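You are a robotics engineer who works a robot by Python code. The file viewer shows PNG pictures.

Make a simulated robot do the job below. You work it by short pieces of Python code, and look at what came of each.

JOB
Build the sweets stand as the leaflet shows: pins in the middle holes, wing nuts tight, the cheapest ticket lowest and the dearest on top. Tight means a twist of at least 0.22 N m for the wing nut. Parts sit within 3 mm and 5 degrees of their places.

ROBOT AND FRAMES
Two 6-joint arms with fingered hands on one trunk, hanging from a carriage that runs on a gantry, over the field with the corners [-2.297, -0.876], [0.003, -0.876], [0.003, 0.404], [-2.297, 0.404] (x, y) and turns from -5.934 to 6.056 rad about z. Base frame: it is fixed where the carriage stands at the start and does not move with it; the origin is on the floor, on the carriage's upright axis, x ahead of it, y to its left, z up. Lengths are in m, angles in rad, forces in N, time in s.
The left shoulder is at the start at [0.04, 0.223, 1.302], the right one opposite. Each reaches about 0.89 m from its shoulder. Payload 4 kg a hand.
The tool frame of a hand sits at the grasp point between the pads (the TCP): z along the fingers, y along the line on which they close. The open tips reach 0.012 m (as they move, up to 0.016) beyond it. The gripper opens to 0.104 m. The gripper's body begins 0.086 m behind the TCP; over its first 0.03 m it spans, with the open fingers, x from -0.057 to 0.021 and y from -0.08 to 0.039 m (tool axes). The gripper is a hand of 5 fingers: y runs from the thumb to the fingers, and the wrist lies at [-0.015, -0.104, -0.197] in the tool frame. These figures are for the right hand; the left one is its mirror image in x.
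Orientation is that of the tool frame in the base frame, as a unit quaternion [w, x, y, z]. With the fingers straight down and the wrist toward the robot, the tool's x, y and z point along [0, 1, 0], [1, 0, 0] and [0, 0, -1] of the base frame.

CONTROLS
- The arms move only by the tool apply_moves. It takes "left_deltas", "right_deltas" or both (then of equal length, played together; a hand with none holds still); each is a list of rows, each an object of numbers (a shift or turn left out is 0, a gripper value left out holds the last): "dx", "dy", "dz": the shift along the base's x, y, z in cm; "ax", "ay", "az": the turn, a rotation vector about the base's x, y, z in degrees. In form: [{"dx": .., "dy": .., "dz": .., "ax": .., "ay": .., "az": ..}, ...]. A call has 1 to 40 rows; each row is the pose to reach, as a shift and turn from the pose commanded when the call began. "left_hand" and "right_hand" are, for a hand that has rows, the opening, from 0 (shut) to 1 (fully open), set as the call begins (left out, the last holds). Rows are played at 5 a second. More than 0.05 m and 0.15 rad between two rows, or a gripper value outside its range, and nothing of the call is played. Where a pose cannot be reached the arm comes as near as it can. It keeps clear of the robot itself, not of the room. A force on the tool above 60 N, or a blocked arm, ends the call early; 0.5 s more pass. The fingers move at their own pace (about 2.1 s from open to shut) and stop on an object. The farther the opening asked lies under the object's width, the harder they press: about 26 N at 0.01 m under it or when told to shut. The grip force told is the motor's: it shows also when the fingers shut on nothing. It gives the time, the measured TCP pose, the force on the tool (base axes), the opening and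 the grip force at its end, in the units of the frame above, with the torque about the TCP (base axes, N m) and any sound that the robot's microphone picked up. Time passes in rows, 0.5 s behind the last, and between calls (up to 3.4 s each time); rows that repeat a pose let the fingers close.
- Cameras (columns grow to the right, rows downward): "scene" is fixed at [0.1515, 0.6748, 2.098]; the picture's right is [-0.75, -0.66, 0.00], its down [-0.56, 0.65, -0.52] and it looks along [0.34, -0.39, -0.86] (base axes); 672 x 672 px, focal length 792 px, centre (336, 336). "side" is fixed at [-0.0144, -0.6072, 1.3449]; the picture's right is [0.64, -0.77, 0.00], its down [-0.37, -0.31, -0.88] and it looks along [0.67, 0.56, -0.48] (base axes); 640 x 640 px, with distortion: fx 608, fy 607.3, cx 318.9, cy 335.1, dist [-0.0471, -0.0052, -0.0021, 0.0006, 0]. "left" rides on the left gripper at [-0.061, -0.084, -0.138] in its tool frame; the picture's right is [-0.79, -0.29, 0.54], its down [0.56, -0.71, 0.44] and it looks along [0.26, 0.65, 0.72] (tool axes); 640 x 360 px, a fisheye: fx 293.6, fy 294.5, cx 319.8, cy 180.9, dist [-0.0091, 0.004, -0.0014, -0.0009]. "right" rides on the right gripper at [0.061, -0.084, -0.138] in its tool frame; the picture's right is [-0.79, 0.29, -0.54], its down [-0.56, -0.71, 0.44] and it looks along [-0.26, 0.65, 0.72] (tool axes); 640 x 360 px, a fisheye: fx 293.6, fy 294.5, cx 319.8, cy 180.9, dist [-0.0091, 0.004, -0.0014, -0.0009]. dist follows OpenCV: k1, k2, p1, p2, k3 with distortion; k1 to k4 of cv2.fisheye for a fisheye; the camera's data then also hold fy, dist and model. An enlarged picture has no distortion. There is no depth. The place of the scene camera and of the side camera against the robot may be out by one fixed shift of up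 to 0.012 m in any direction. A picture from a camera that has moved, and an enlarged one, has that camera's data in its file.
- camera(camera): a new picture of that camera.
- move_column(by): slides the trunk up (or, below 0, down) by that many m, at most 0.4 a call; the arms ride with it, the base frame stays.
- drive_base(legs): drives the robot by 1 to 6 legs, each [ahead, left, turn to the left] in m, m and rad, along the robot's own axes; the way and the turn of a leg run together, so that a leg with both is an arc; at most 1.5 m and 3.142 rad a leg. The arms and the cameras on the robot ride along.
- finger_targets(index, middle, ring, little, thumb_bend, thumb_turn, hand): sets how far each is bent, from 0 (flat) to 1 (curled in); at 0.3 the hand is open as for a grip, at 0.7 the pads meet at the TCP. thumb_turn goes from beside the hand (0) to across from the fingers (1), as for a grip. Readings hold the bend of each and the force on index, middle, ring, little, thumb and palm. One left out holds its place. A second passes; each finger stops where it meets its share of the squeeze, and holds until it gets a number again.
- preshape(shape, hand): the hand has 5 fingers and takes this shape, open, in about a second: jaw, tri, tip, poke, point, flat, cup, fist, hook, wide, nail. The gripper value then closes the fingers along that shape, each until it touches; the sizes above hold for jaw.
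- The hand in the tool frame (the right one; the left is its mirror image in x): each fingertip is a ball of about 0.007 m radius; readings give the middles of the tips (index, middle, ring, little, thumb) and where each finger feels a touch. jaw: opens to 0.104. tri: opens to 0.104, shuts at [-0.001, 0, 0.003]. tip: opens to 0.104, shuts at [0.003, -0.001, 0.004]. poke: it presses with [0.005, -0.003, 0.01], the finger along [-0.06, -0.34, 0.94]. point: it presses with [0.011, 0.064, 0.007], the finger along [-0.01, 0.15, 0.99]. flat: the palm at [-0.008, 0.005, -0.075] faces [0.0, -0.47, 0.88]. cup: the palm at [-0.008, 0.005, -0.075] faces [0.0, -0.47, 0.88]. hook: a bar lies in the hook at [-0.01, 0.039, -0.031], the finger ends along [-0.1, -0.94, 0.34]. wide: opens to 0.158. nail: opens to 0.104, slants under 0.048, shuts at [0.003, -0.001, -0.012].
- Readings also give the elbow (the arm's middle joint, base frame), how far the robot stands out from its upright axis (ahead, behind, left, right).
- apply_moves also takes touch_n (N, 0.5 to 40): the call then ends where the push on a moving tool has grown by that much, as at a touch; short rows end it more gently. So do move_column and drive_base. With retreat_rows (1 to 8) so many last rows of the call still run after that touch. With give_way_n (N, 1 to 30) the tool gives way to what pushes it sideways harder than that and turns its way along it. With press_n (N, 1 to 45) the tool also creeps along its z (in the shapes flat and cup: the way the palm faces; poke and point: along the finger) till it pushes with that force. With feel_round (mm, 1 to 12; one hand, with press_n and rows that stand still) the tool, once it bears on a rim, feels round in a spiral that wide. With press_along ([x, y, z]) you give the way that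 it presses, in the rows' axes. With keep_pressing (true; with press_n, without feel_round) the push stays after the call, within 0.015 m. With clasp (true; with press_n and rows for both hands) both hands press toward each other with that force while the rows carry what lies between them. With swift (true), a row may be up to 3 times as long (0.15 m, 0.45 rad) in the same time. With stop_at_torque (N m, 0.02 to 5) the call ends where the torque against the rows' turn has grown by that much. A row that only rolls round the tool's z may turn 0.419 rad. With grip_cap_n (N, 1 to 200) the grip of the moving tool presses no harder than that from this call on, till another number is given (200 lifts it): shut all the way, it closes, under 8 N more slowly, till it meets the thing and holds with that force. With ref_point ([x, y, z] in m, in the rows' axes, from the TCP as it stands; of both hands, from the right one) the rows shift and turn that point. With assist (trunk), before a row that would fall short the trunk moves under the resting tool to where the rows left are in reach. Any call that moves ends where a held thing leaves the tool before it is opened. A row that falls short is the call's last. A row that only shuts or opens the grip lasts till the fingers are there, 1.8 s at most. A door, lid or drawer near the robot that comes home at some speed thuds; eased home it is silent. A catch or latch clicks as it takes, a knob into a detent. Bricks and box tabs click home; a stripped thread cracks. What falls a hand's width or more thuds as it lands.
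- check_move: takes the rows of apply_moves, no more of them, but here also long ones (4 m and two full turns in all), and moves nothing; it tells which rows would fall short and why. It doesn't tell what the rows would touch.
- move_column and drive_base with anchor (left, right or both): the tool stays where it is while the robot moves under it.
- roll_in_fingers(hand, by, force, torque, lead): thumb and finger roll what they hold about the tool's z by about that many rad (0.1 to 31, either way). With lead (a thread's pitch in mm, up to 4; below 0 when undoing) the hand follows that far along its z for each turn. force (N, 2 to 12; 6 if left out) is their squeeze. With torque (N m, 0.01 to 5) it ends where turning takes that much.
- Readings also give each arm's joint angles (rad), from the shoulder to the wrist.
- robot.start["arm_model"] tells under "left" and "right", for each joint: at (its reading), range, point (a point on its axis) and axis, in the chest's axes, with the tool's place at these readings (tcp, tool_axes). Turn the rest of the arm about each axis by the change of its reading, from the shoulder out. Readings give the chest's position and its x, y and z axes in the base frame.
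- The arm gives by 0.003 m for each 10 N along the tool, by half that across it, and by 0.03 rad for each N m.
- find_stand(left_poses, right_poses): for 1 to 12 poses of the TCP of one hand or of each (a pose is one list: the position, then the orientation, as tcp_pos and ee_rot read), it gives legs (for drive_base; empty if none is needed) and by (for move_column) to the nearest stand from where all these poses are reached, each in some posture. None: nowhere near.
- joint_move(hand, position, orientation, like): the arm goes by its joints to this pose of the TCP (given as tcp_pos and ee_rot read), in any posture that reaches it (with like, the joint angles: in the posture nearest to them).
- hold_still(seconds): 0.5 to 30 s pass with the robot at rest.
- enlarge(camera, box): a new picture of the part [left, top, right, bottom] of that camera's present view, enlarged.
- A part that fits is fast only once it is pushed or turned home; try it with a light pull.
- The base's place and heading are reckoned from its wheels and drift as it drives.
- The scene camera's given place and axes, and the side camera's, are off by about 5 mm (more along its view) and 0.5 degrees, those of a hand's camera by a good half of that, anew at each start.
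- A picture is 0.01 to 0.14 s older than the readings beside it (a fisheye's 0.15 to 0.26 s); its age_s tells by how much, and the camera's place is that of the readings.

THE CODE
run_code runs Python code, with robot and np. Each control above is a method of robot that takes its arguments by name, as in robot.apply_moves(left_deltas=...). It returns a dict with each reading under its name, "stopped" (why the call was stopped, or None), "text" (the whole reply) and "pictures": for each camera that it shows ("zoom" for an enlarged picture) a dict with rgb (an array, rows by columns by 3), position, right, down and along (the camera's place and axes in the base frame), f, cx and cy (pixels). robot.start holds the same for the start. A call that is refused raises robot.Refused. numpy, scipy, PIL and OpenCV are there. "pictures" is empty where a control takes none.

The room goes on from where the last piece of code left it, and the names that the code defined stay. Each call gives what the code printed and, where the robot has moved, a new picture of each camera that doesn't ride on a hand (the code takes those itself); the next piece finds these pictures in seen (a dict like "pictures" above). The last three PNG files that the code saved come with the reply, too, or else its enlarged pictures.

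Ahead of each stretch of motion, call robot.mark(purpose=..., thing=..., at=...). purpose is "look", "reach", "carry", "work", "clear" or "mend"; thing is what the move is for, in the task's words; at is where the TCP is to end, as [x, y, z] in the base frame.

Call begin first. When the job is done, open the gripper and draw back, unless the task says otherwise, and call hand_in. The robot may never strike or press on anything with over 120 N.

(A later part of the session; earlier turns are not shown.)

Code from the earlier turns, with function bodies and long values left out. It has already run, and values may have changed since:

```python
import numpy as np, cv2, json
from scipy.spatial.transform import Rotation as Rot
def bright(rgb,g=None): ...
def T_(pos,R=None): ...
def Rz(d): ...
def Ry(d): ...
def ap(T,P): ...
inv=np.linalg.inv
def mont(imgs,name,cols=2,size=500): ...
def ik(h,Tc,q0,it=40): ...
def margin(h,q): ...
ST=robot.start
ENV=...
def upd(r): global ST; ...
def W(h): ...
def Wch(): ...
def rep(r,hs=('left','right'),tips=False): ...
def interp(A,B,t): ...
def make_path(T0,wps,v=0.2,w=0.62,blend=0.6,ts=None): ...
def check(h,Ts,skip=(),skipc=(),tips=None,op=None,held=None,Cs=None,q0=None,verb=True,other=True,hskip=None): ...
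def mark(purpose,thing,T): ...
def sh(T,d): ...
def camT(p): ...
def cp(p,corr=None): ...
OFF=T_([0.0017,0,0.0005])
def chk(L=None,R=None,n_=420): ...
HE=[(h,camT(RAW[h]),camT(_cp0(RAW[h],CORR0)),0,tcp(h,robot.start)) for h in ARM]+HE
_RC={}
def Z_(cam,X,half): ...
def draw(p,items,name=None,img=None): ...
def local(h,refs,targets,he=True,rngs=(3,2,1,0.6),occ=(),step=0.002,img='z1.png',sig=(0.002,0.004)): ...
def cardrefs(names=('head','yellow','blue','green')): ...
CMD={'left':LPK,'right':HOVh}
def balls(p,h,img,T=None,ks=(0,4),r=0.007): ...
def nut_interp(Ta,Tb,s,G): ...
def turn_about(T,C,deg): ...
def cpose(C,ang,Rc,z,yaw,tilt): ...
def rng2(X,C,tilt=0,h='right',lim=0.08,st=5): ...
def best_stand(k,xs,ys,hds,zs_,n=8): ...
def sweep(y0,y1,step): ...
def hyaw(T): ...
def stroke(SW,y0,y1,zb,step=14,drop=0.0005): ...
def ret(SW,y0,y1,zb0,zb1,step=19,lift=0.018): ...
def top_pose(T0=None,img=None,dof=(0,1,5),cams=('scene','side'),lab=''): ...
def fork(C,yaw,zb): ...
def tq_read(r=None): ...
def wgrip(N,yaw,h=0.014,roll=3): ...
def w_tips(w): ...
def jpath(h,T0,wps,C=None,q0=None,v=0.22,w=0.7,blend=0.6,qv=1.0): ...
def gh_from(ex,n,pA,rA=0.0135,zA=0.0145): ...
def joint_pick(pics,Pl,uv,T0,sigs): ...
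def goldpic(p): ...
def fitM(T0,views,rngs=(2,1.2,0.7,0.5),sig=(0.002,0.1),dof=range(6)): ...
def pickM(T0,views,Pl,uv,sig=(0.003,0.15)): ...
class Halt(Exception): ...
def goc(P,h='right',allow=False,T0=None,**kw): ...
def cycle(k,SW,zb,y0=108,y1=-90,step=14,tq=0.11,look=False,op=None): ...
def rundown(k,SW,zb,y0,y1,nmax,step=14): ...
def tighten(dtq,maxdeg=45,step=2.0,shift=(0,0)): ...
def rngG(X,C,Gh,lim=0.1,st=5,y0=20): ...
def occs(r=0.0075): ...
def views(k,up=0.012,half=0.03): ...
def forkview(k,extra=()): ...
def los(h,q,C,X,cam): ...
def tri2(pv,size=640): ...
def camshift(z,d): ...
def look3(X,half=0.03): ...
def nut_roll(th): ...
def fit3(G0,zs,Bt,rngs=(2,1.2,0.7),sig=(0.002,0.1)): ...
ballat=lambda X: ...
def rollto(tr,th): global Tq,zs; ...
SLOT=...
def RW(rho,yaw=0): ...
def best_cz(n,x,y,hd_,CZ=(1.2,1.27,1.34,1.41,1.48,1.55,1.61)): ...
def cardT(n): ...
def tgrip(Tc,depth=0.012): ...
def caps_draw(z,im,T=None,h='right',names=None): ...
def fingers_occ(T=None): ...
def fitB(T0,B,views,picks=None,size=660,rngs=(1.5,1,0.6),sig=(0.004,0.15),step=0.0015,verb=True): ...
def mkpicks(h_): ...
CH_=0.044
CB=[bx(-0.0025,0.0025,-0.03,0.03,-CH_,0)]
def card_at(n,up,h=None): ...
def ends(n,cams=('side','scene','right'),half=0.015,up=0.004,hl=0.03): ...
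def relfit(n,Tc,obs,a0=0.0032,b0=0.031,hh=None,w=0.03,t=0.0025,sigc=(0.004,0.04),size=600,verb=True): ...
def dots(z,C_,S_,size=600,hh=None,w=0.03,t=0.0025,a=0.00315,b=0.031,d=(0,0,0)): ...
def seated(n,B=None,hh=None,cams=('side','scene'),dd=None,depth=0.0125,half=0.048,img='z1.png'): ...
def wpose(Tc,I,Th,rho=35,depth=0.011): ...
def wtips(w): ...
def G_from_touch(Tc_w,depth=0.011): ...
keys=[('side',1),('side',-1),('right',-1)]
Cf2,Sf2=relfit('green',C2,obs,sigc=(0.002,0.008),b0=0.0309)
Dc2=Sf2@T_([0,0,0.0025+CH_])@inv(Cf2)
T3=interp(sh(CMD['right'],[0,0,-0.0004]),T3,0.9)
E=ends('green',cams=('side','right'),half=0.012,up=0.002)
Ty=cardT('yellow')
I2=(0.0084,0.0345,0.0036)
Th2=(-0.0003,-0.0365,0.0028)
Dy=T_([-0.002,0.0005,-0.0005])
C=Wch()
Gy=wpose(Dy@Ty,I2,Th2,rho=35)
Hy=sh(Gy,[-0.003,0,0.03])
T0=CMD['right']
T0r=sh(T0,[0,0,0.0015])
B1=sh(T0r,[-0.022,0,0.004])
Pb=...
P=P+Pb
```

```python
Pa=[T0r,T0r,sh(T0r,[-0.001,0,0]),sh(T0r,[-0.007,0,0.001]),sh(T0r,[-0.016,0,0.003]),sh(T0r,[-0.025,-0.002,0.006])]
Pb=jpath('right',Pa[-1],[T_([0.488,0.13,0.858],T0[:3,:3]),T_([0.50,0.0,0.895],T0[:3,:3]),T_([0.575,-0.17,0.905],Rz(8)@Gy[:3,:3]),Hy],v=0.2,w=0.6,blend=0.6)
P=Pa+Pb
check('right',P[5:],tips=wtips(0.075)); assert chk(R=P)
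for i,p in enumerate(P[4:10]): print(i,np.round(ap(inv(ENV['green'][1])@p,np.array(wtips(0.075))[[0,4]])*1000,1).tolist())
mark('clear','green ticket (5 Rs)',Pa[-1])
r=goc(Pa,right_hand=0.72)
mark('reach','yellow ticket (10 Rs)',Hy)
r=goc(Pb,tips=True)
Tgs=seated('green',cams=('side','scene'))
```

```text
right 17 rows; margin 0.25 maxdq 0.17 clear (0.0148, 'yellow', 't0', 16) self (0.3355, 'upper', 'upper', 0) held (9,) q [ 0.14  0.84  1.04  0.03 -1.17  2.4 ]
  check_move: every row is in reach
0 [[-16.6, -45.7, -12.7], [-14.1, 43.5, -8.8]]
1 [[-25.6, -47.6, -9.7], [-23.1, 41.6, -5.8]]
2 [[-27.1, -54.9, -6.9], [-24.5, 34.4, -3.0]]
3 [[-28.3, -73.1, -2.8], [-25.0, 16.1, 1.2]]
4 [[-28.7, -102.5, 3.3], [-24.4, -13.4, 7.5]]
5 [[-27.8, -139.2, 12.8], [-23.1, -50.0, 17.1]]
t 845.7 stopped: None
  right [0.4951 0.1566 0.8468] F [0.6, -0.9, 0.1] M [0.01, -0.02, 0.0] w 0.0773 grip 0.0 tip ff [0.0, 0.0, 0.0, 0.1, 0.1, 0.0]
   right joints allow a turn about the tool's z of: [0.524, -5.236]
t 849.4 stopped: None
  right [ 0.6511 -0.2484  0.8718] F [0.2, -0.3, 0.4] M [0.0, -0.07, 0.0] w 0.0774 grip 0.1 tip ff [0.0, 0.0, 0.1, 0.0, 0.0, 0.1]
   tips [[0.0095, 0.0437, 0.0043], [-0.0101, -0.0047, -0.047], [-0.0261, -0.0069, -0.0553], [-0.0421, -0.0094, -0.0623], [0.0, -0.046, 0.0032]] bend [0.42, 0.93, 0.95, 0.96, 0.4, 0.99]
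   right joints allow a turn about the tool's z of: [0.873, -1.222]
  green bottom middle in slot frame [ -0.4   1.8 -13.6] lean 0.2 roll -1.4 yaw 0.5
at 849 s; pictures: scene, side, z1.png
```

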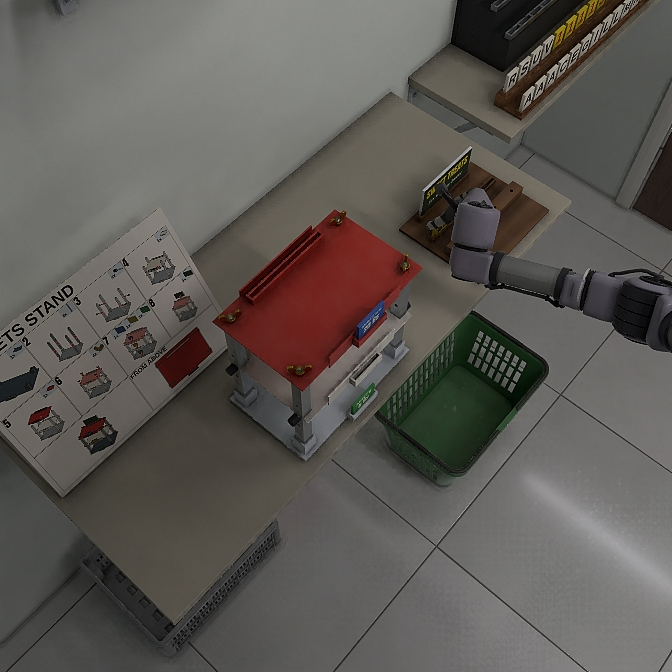

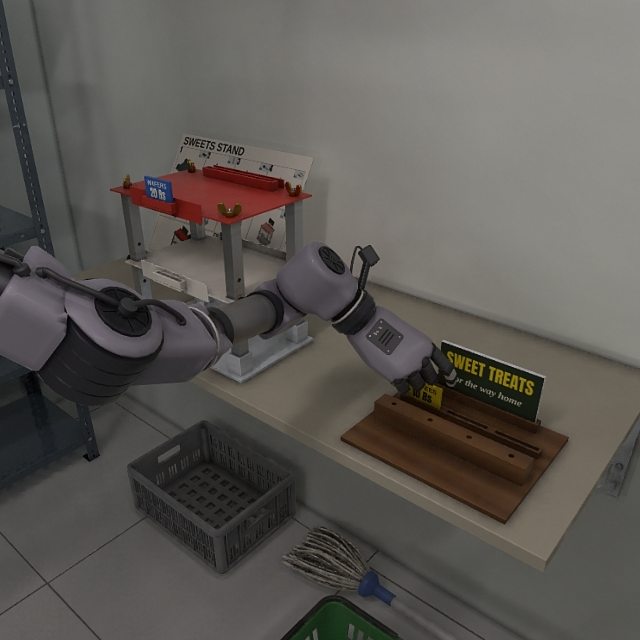

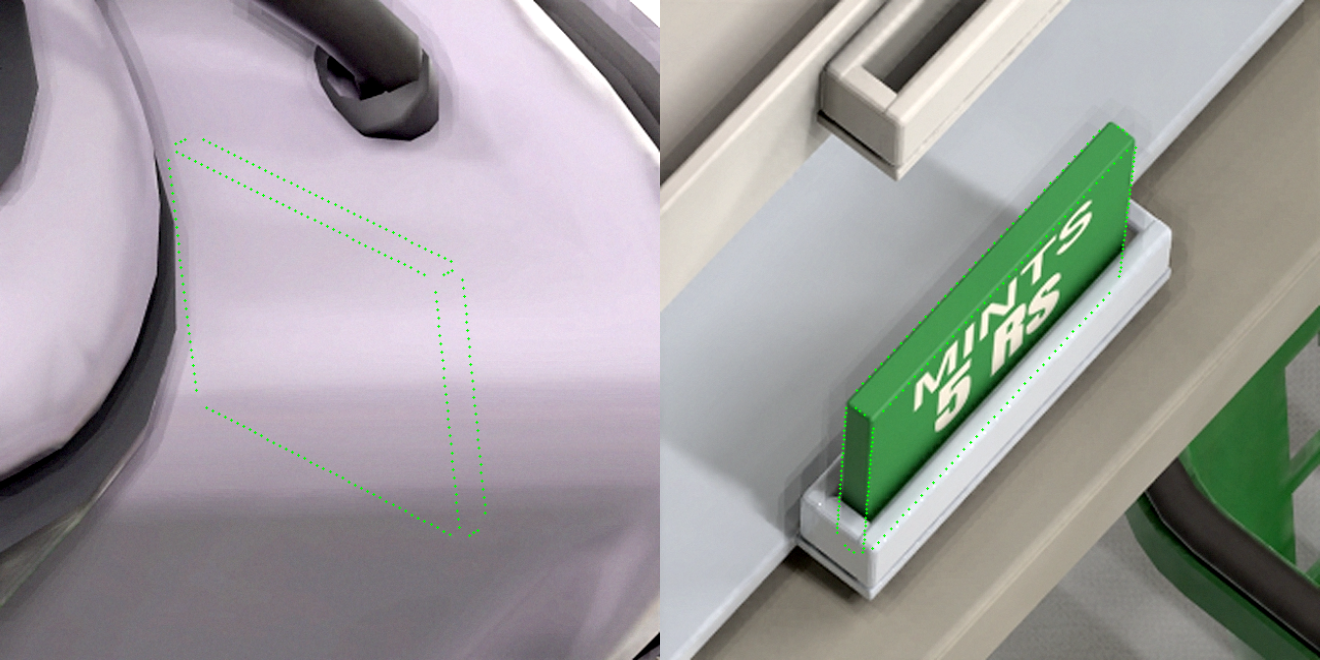

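```python
rr=robot.camera(camera='right'); print([k for k in rr if k.startswith('right')], rr.get('right_tcp_pos'),ST['right_tcp_pos'])
D=local('right',cardrefs(('head','yellow')),[(ap(Ty,[0,0,-0.01]),0.05),(ap(cardT('head'),[0,0.02,-0.02]),0.08)],occ=fingers_occ(),rngs=(4,3,2,1,0.6),sig=(0.003,0.006))
print(ap(D,Ty[:3,3])-Ty[:3,3])
z=Z_('right',ap(Ty,[0,0,0.005]),0.055)
print('cam in tool',np.round(inv(W('right'))@camT(cp(z)),4))
mont([balls(z,'right',draw(z,[(CB,D@Ty)]))],'z3.png',1,800)
```

```text
[] None [0.6496, -0.2506, 0.873]
  locate right d mm [-0.56 -0.19  0.28] deg [ 0.13 -0.7   0.29] n 281 med 0.02
[-0.002  -0.0004 -0.0005]
cam in tool [[-0.7876 -0.5581 -0.261   0.0603]
 [ 0.2893 -0.709   0.6431 -0.0862]
 [-0.544   0.431   0.7199 -0.1375]
 [ 0.      0.      0.      1.    ]]
at 849 s; pictures: z1.png, z3.png
```

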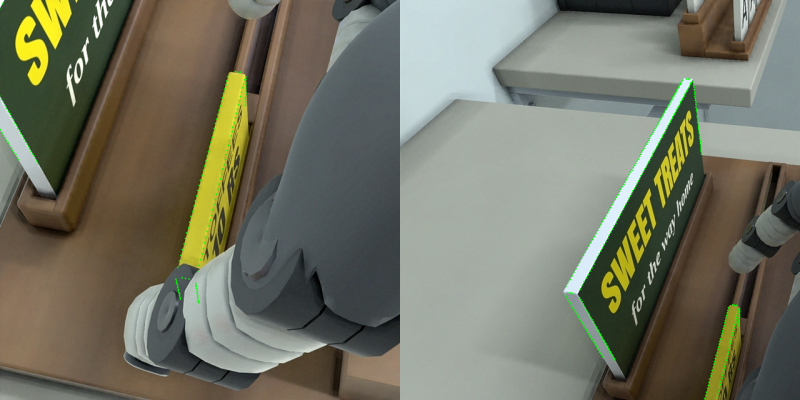

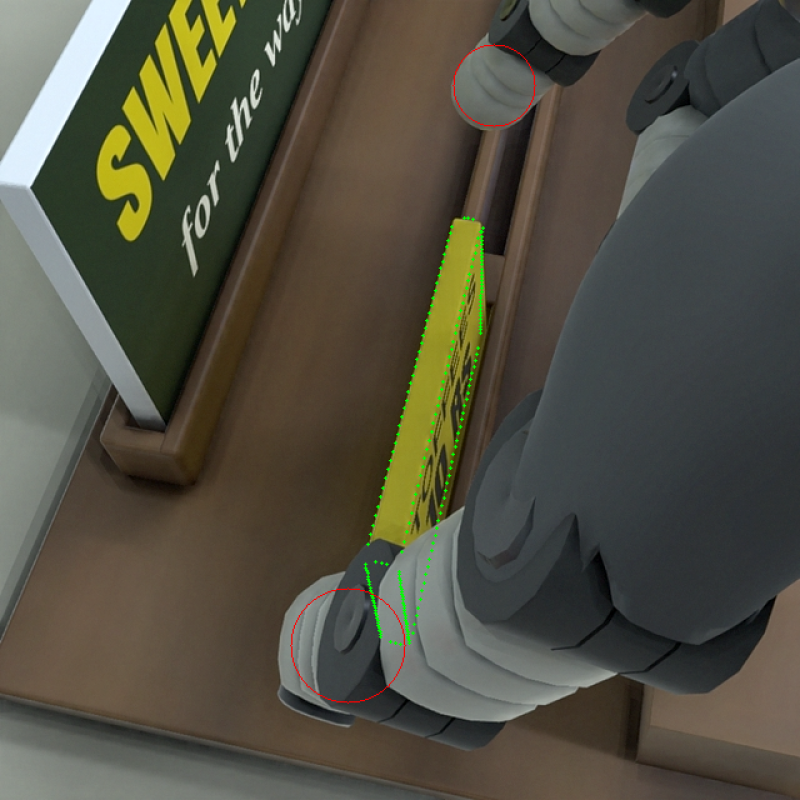

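```python
Xs=[inv(e[4])@e[1] for e in HE if e[0]=='right']
Xrep=T_(np.median([x[:3,3] for x in Xs],0),Rot.from_matrix([x[:3,:3] for x in Xs]).mean().as_matrix())
zr=dict(_RC[('right',ST['t'])]); zr['cam']='right'
corr=inv(camT(zr))@inv(OFF)@camT(cp(zr)); Xct=Xrep@corr; print(len(Xs),np.round(Xct,4), np.round(np.std([x[:3,3] for x in Xs],0),4))
def Wc(z): return camT(cp(z))@inv(Xct)   # tool pose that belongs to this picture's camera pose
print(np.round(Wc(z)-W('right'),4))
rel=inv(Wc(z))@D@Ty   # card in the tool frame
Tyw=CMD['right']@rel; print(Tyw[:3,3]-Ty[:3,3])
Gy=wpose(Tyw,I2,(-0.0006,-0.0365,0.0028),rho=35)
P=make_path(CMD['right'],[sh(Gy,[0,0,0.014]),Gy],v=0.045,w=0.3,blend=0.4)
check('right',P,tips=wtips(0.069),skip=('yellow',)); assert chk(R=P)
mark('reach','yellow ticket (10 Rs)',Gy)
r=goc(P,tips=True,right_hand=0.65)
```

```text
24 [[-0.7871 -0.5597 -0.2593  0.0602]
 [ 0.291  -0.7076  0.6439 -0.0856]
 [-0.5438  0.4314  0.7198 -0.1388]
 [ 0.      0.      0.      1.    ]] [0.0009 0.0009 0.0011]
[[-0.     -0.0018 -0.0003  0.0007]
 [-0.0023  0.0003  0.0002  0.0007]
 [-0.0004 -0.0015 -0.0002 -0.0012]
 [ 0.      0.      0.      0.    ]]
[-0.0019 -0.0015 -0.0012]
  right 6 rows; margin 0.52 maxdq 0.05 clear (0.0109, 'rack', 'f2', 5) self (0.336, 'upper', 'upper', 0) held (9,) q [ 0.22  0.77  0.87 -0.06 -1.07  2.4 ]
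  check_move: every row is in reach
t 851.0 stopped: None
  right [ 0.6542 -0.2508  0.8416] F [-0.3, -0.1, 0.5] M [-0.01, -0.02, 0.0] w 0.0698 grip 0.1 tip ff [0.0, 0.1, 0.0, 0.1, 0.1, 0.0]
   tips [[0.0087, 0.0393, 0.0039], [-0.0101, -0.0047, -0.047], [-0.0261, -0.0069, -0.0553], [-0.0421, -0.0094, -0.0623], [-0.0007, -0.042, 0.0033]] bend [0.45, 0.93, 0.95, 0.96, 0.42, 0.99]
   right joints allow a turn about the tool's z of: [0.698, -1.047]
at 851 s; pictures: scene, side
```

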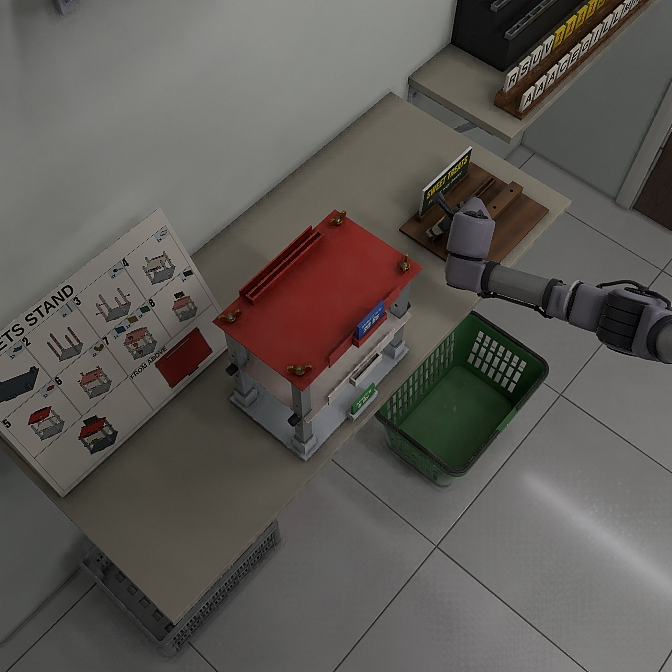

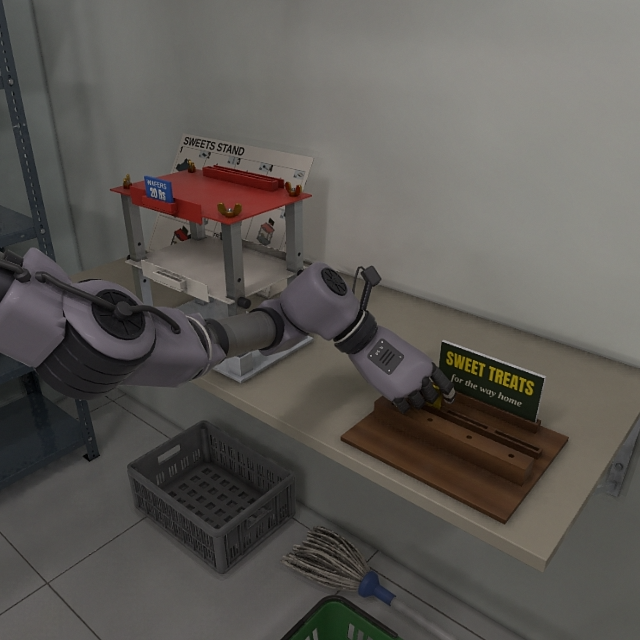

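```python
def flank(Tt,n):
    D=local('right',cardrefs(('head',n)),[(ap(Tt,[0,0,-0.01]),0.05),(ap(cardT('head'),[0,0.03,-0.02]),0.07)],occ=fingers_occ(),rngs=(4,3,2,1,0.6),sig=(0.003,0.006),img=None)
    z=Z_('right',ap(Tt,[0,0,-0.01]),0.05); Tw=Wc(z); tp=ap(Tw,np.array(ST['right_fingertips'])[[0,4]]); e=ap(inv(D@Tt),tp); print(np.round(e*1000,1))
    zs=[Z_('right',tp[0],0.018),Z_('right',tp[1],0.022),z]; mont([balls(z,'right',draw(z,[(CB,D@Tt)]),T=Tw) for z in zs],'z3.png',3,600)
    return D,Tw,e
D,Tw,e=flank(Ty,'yellow')
```

```text
locate right d mm [-0.83 -0.72  1.14] deg [-0.1  -0.79  0.24] n 317 med 0.02
[[ -0.9 -41.6 -11.4]
 [  0.4  40.3 -11.2]]
at 851 s; pictures: z3.png
```

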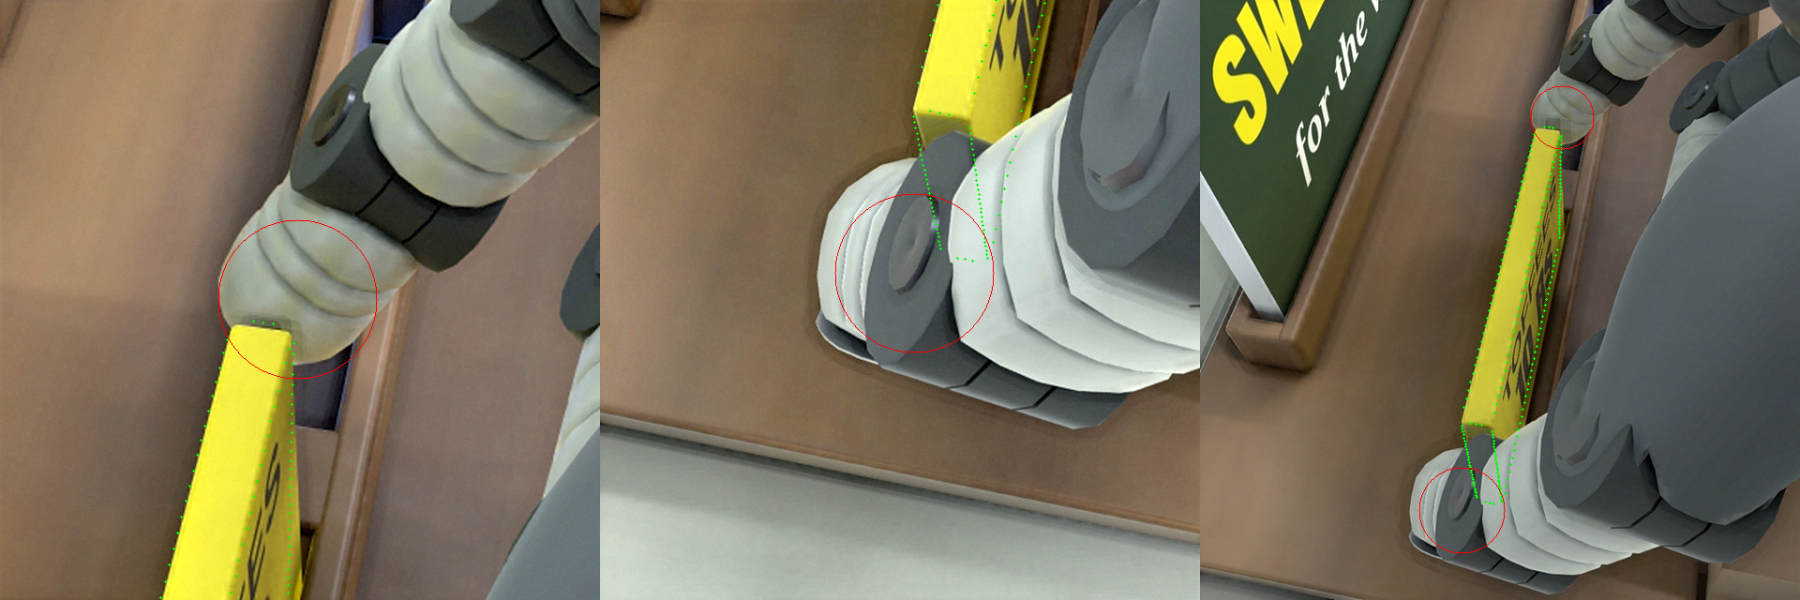

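```python
r=goc([CMD['right']]*3,tips=True,right_hand=0.45,grip_cap_n=8)
D,Tw,e=flank(Ty,'yellow')
Gp=G_from_touch(D@Ty); print(Gp)
ENV_y=ENV.pop('yellow',None)
T0=CMD['right']
for lift in (0.14,0.16,0.18):
    C=sh(Wch(),[0,0,lift]); T1=sh(T0,[0,0,lift]); Hv=SLOT['yellow']@T_([-0.001,0,0.011],Ry(-1))@T_([0,0,CH_])@inv(Gp)
    try:
        P=jpath('right',T1,[T_([0.545,-0.11,1.03],Rz(5)@T0[:3,:3]),T_([0.485,0.01,1.02],Hv[:3,:3]),sh(Hv,[-0.02,-0.03,0.006]),Hv],C=C,v=0.18,w=0.6)
        check('right',P,held=(CB,Gp),Cs=C); check('right',P[:-4],held=(CB,Gp),Cs=C); print(lift,np.round([p[:3,3] for p in P],3).tolist())
    except AssertionError as e_: print('fail',e_)
```

```text
t 852.7 stopped: None
  right [ 0.6543 -0.2509  0.8418] F [-0.5, -1.8, -0.2] M [-0.01, -0.03, -0.05] w 0.0549 grip 7.8 tip ff [7.9, 0.1, 0.0, 0.0, 7.8, 0.1]
   tips [[0.0085, 0.0313, 0.0039], [-0.0098, -0.0049, -0.0566], [-0.0264, -0.0062, -0.0642], [-0.0418, -0.009, -0.0691], [-0.0015, -0.0386, 0.0028]] bend [0.51, 0.99, 1.0, 1.0, 0.47, 1.0]
   right_touch: [[0.0084, 0.0271, 0.0037], -, -, -, [0.0, -0.0337, 0.0033]] | right joints allow a turn about the tool's z of: [0.698, -1.047]
  locate right d mm [ 0.1  -0.95 -1.91] deg [-0.51 -1.09 -0.14] n 290 med 0.02
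[[  1.  -35.1 -12.9]
 [  0.6  35.5 -13.9]]
[[ 0.8298 -0.1369  0.5411  0.0102]
 [-0.1182 -0.9906 -0.0692 -0.0041]
 [ 0.5454 -0.0065 -0.8381 -0.0057]
 [ 0.      0.      0.      1.    ]]
  right 17 rows; margin 0.24 maxdq 0.16 clear (0.018, 'red', 'th', 16) self (0.336, 'upper', 'upper', 0) held (0.0057, 'white', 16) q [ 0.35 -0.02  1.31 -0.81 -1.68  2.45]
  right 13 rows; margin 0.24 maxdq 0.16 clear (0.0344, 'P--', 't4', 9) self (0.336, 'upper', 'upper', 0) held (0.0296, 'white', 12) q [ 0.17  0.11  1.57 -0.68 -1.75  2.41]
0.14 [[0.653, -0.244, 0.981], [0.648, -0.23, 0.986], [0.638, -0.207, 0.993], [0.62, -0.179, 1.002], [0.598, -0.154, 1.011], [0.574, -0.13, 1.018], [0.551, -0.105, 1.021], [0.531, -0.08, 1.02], [0.515, -0.051, 1.018], [0.502, -0.02, 1.016], [0.495, 0.01, 1.013], [0.493, 0.042, 1.009], [0.496, 0.076, 1.004], [0.503, 0.109, 1.0], [0.51, 0.135, 0.998], [0.516, 0.15, 0.997], [0.52, 0.156, 0.996]]
  right 17 rows; margin 0.29 maxdq 0.15 clear (0.018, 'red', 'th', 16) self (0.336, 'upper', 'upper', 0) held (0.0057, 'white', 16) q [ 0.34 -0.02  1.25 -0.8  -1.63  2.5 ]
  right 13 rows; margin 0.29 maxdq 0.15 clear (0.0349, 'P--', 't4', 9) self (0.336, 'upper', 'upper', 0) held (0.029, 'white', 12) q [ 0.16  0.1   1.52 -0.69 -1.7   2.45]
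0.16 [[0.653, -0.244, 1.0], [0.648, -0.229, 1.002], [0.636, -0.206, 1.005], [0.618, -0.178, 1.01], [0.596, -0.152, 1.015], [0.572, -0.128, 1.02], [0.549, -0.104, 1.021], [0.53, -0.078, 1.02], [0.514, -0.049, 1.018], [0.501, -0.019, 1.016], [0.494, 0.012, 1.013], [0.493, 0.044, 1.009], [0.496, 0.077, 1.004], [0.504, 0.11, 1.0], [0.51, 0.135, 0.998], [0.516, 0.15, 0.997], [0.52, 0.156, 0.996]]
  right 17 rows; margin 0.34 maxdq 0.14 clear (0.018, 'red', 'th', 16) self (0.336, 'upper', 'upper', 0) held (0.0057, 'white', 16) q [ 0.34 -0.02  1.19 -0.8  -1.59  2.54]
  right 13 rows; margin 0.34 maxdq 0.14 clear (0.0352, 'P--', 't4', 9) self (0.336, 'upper', 'upper', 0) held (0.0288, 'white', 12) q [ 0.15  0.1   1.46 -0.69 -1.65  2.48]
0.18 [[0.653, -0.244, 1.019], [0.647, -0.229, 1.018], [0.636, -0.206, 1.018], [0.617, -0.178, 1.018], [0.595, -0.152, 1.021], [0.571, -0.127, 1.023], [0.549, -0.103, 1.022], [0.53, -0.077, 1.021], [0.514, -0.048, 1.018], [0.501, -0.018, 1.016], [0.494, 0.013, 1.013], [0.493, 0.044, 1.009], [0.496, 0.078, 1.004], [0.504, 0.11, 1.0], [0.511, 0.135, 0.998], [0.516, 0.15, 0.997], [0.52, 0.156, 0.996]]
at 853 s; pictures: scene, side, z3.png
```

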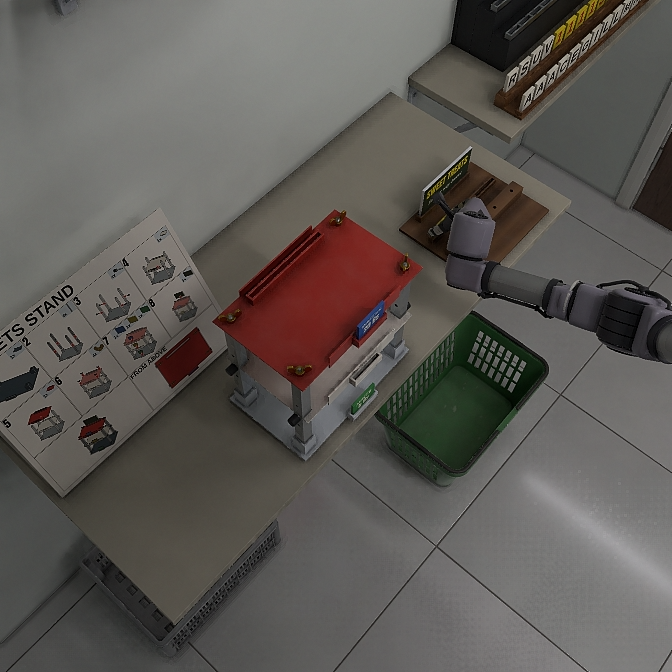

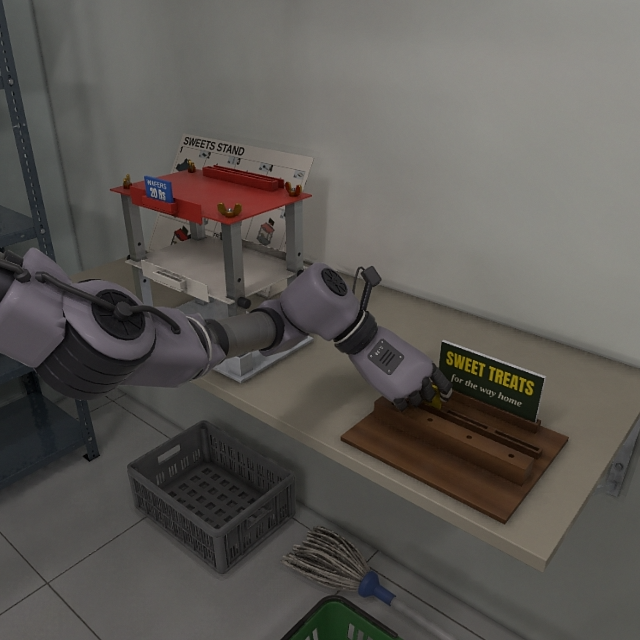

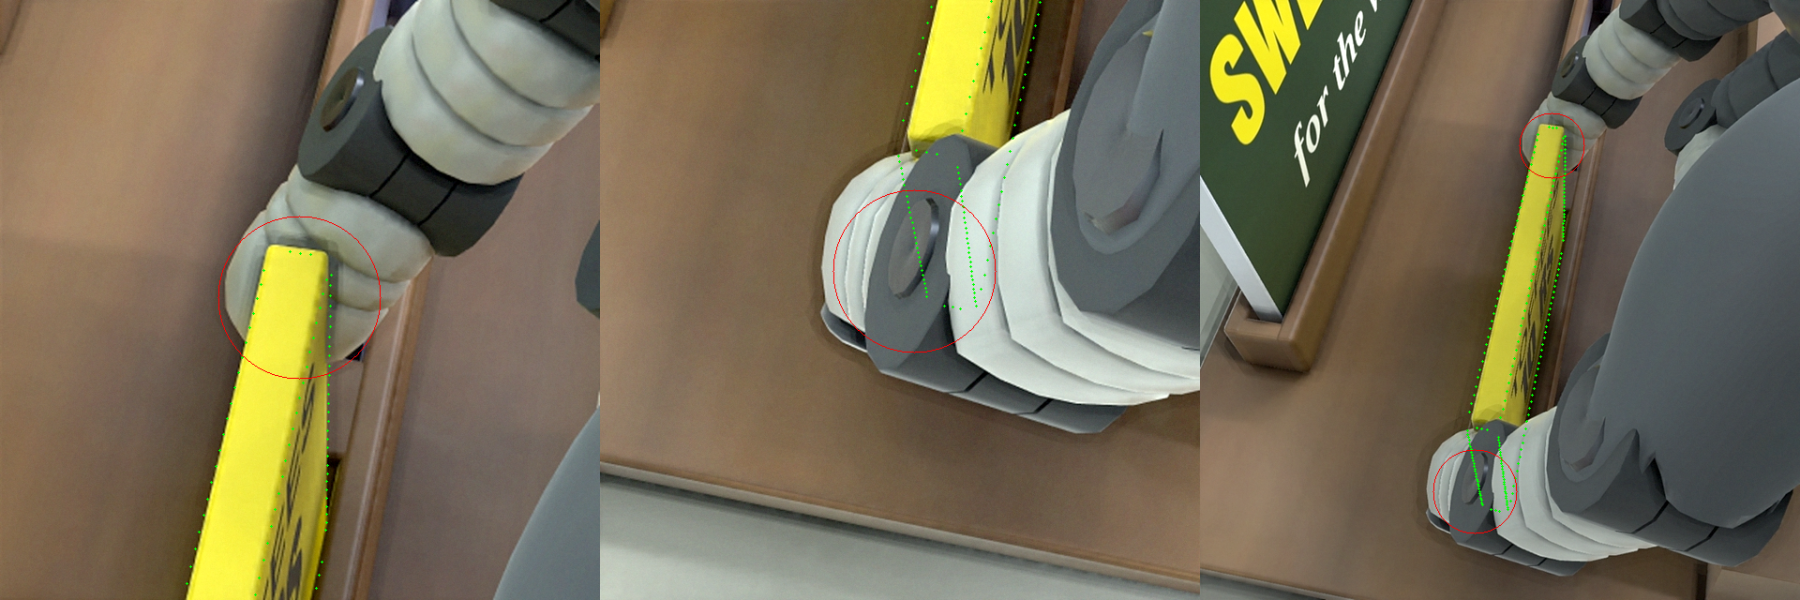

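```python
mark('carry','yellow ticket (10 Rs) to the white shelf holder',Hv)
r=upd(robot.move_column(by=0.16)); rep(r,['right'],True); CMD['right']=W('right'); print(Wch()[:3,3])
G=G_from_touch(W('right')@Gp); z=Z_('right',ap(W('right')@G,[0,0,-0.02]),0.045); Tc=Wc(z)@G
zs=[z]+[Z_(c,ap(Tc,[0,0,-0.02]),0.05) for c in('scene','side')]
mont([np.ascontiguousarray(bright(z['rgb']))]+[draw(z_,[(CB,Tc)]) for z_ in zs],'z3.png',2,700); print(G)
```

```text
t 855.2 stopped: None
  right [ 0.6541 -0.2503  0.9994] F [0.4, 0.8, 0.6] M [-0.02, -0.02, 0.02] w 0.0566 grip 7.9 tip ff [7.6, 0.1, 0.0, 0.1, 7.6, 0.0]
   tips [[0.0085, 0.0313, 0.0039], [-0.0094, -0.0021, -0.0602], [-0.0264, -0.0045, -0.0655], [-0.0431, -0.0078, -0.0712], [-0.0008, -0.0376, 0.0028]] bend [0.51, 1.0, 1.0, 1.0, 0.46, 0.99]
   right_touch: [[0.0073, 0.0272, 0.0043], -, -, -, [0.0013, -0.0328, 0.0035]]
[-0.1403  0.1809  1.4533]
[[ 0.8333 -0.0995  0.5438  0.0103]
 [-0.0906 -0.9949 -0.0432 -0.0033]
 [ 0.5454 -0.0133 -0.8381 -0.0053]
 [ 0.      0.      0.      1.    ]]
at 855 s; pictures: scene, side, z3.png
```

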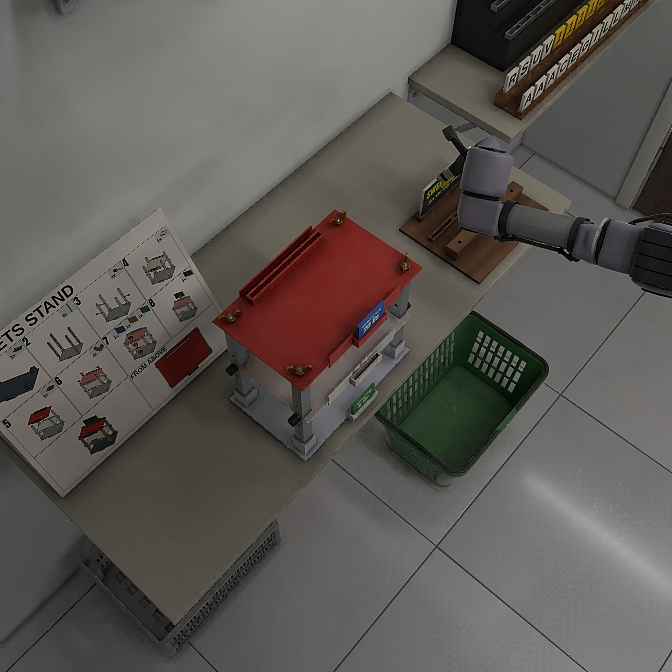

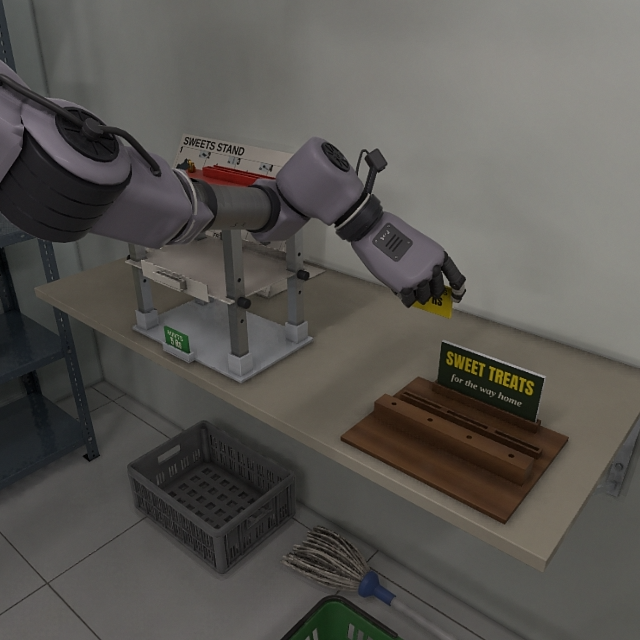

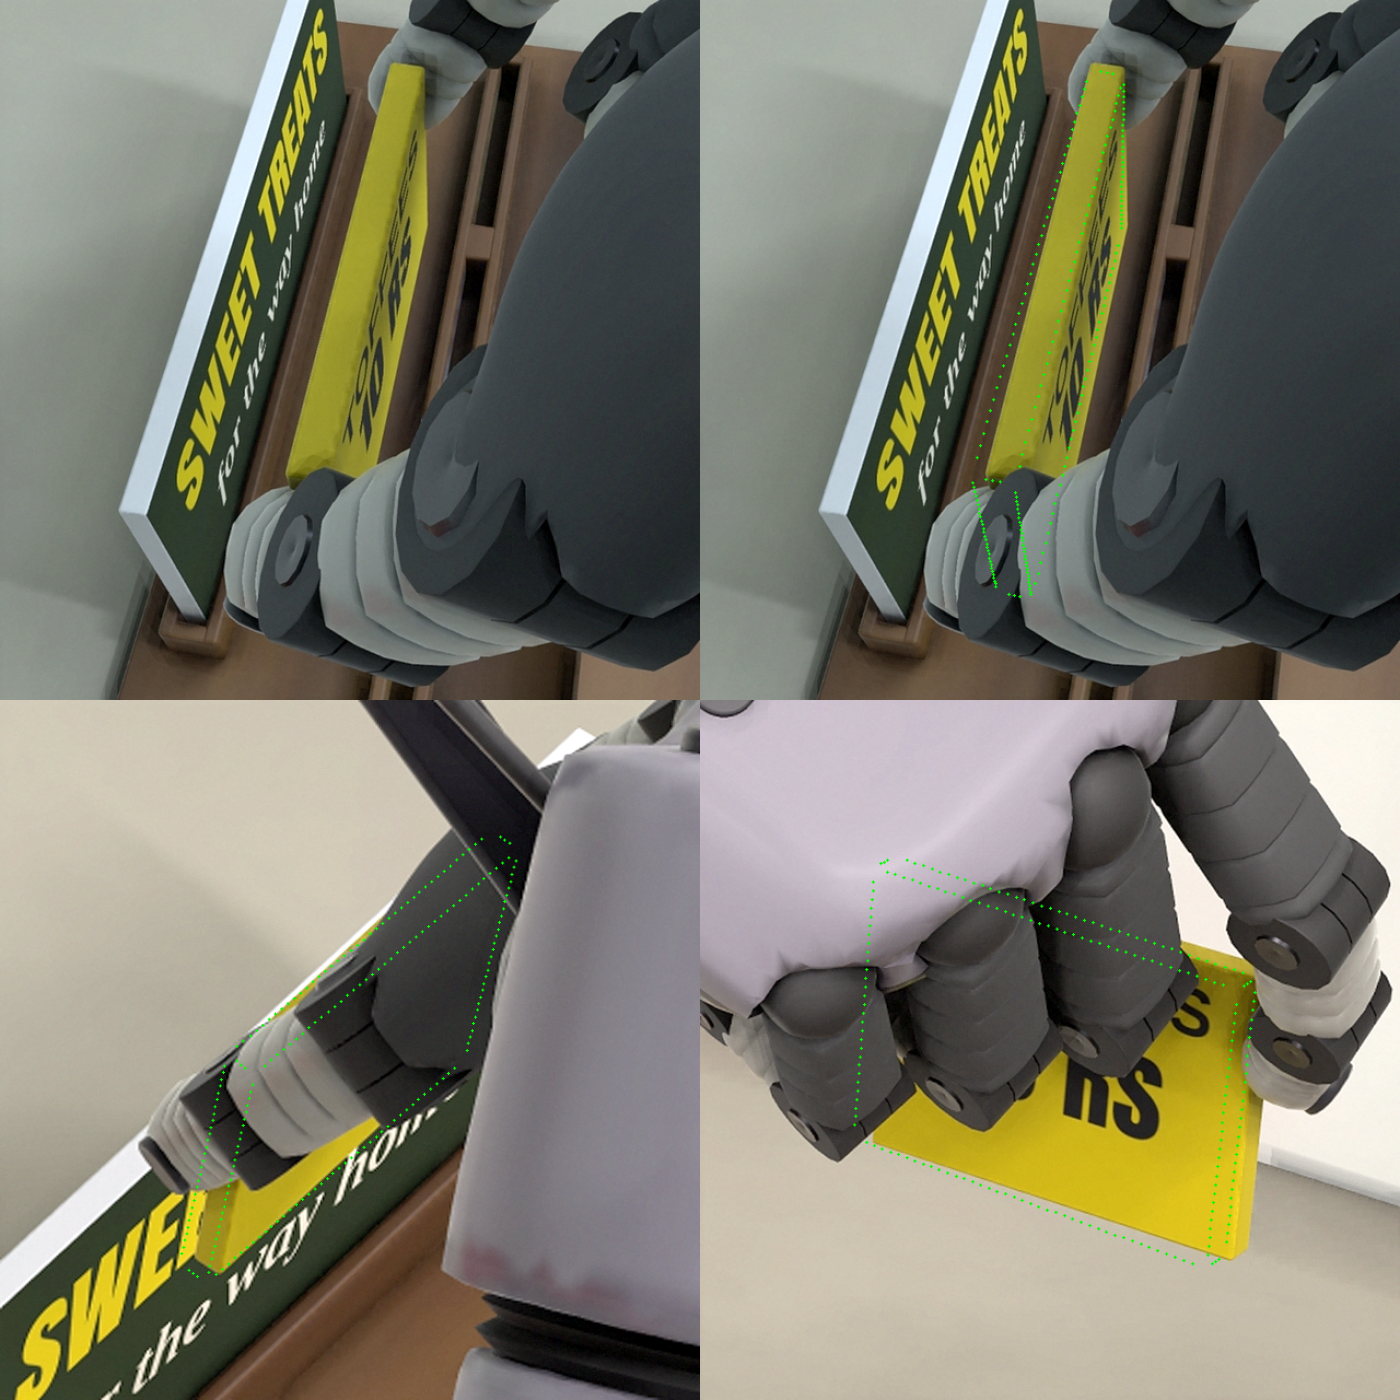

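```python
pk=[([[0.0025,-0.03,0],[-0.0025,-0.03,0],[0.0025,0.03,0],[-0.0025,-0.03,-CH_]],[(390,63),(424,66),(285,471),(428,220)])]
Tf,ims,Ts=fitB(Tc,CB,[(z,0.0001,fingers_occ())],picks=pk,size=700,rngs=(),sig=(0.0012,0.03))
G=inv(Wc(z))@Tf; print(G); assert np.linalg.norm(Tf[:3,3]-Tc[:3,3])<0.003
T1=CMD['right']; Hv=SLOT['yellow']@T_([-0.0015,0,0.009],Ry(-1))@T_([0,0,CH_])@inv(G)
P=jpath('right',T1,[T_([0.545,-0.11,1.03],Rz(5)@T0[:3,:3]),T_([0.485,0.01,1.02],Hv[:3,:3]),sh(Hv,[-0.02,-0.03,0.006]),Hv],v=0.18,w=0.6)
check('right',P,held=(CB,G)); assert chk(R=P)
r=goc(P,tips=True)
E=ends('yellow',half=0.016,up=0.005)
Tc=Wc(E[('right',-1)])@G
E['top']=Z_('right',ap(Tc,[0,0,-0.02]),0.04); E['sc']=Z_('scene',ap(Tc,[0,-0.02,-0.02]),0.03)
keys=[('side',1),('side',-1),('right',-1),('scene',1),'sc','top']
mont([np.ascontiguousarray(bright(E[k]['rgb'])) for k in keys],'z1.png',3,600)
```

```text
picks res [ 0.1 -0.8  0.2  0.  -0.2  0.3 -0.3  0.6]
  fitB d [-0.5 -1.1 -0.3] [-1.5  1.1  1.2] shifts [-0. -0. -0.] n 
[[ 0.8207 -0.1318  0.556   0.0098]
 [-0.1106 -0.9913 -0.0717 -0.0021]
 [ 0.5606 -0.0026 -0.8281 -0.0053]
 [ 0.      0.      0.      1.    ]]
  right 17 rows; margin 0.31 maxdq 0.15 clear (0.0198, 'red', 'th', 16) self (0.336, 'upper', 'upper', 0) held (0.0049, 'white', 16) q [ 0.33 -0.02  1.25 -0.82 -1.62  2.51]
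  check_move: every row is in reach
t 859.1 stopped: None
  right [0.5194 0.1553 0.9941] F [0.2, -0.2, 0.5] M [-0.01, 0.02, 0.0] w 0.0558 grip 8.2 tip ff [7.8, 0.1, 0.0, 0.0, 7.8, 0.0]
   tips [[0.0085, 0.0313, 0.0039], [-0.0094, -0.0021, -0.0602], [-0.0264, -0.0045, -0.0655], [-0.0431, -0.0078, -0.0712], [-0.0008, -0.0376, 0.0028]] bend [0.51, 1.0, 1.0, 1.0, 0.47, 1.0]
   right_touch: [[0.0077, 0.0273, 0.004], -, -, -, [-0.0001, -0.0326, 0.0035]] | right joints allow a turn about the tool's z of: [0.524, -5.236]
at 859 s; pictures: scene, side, z1.png
```

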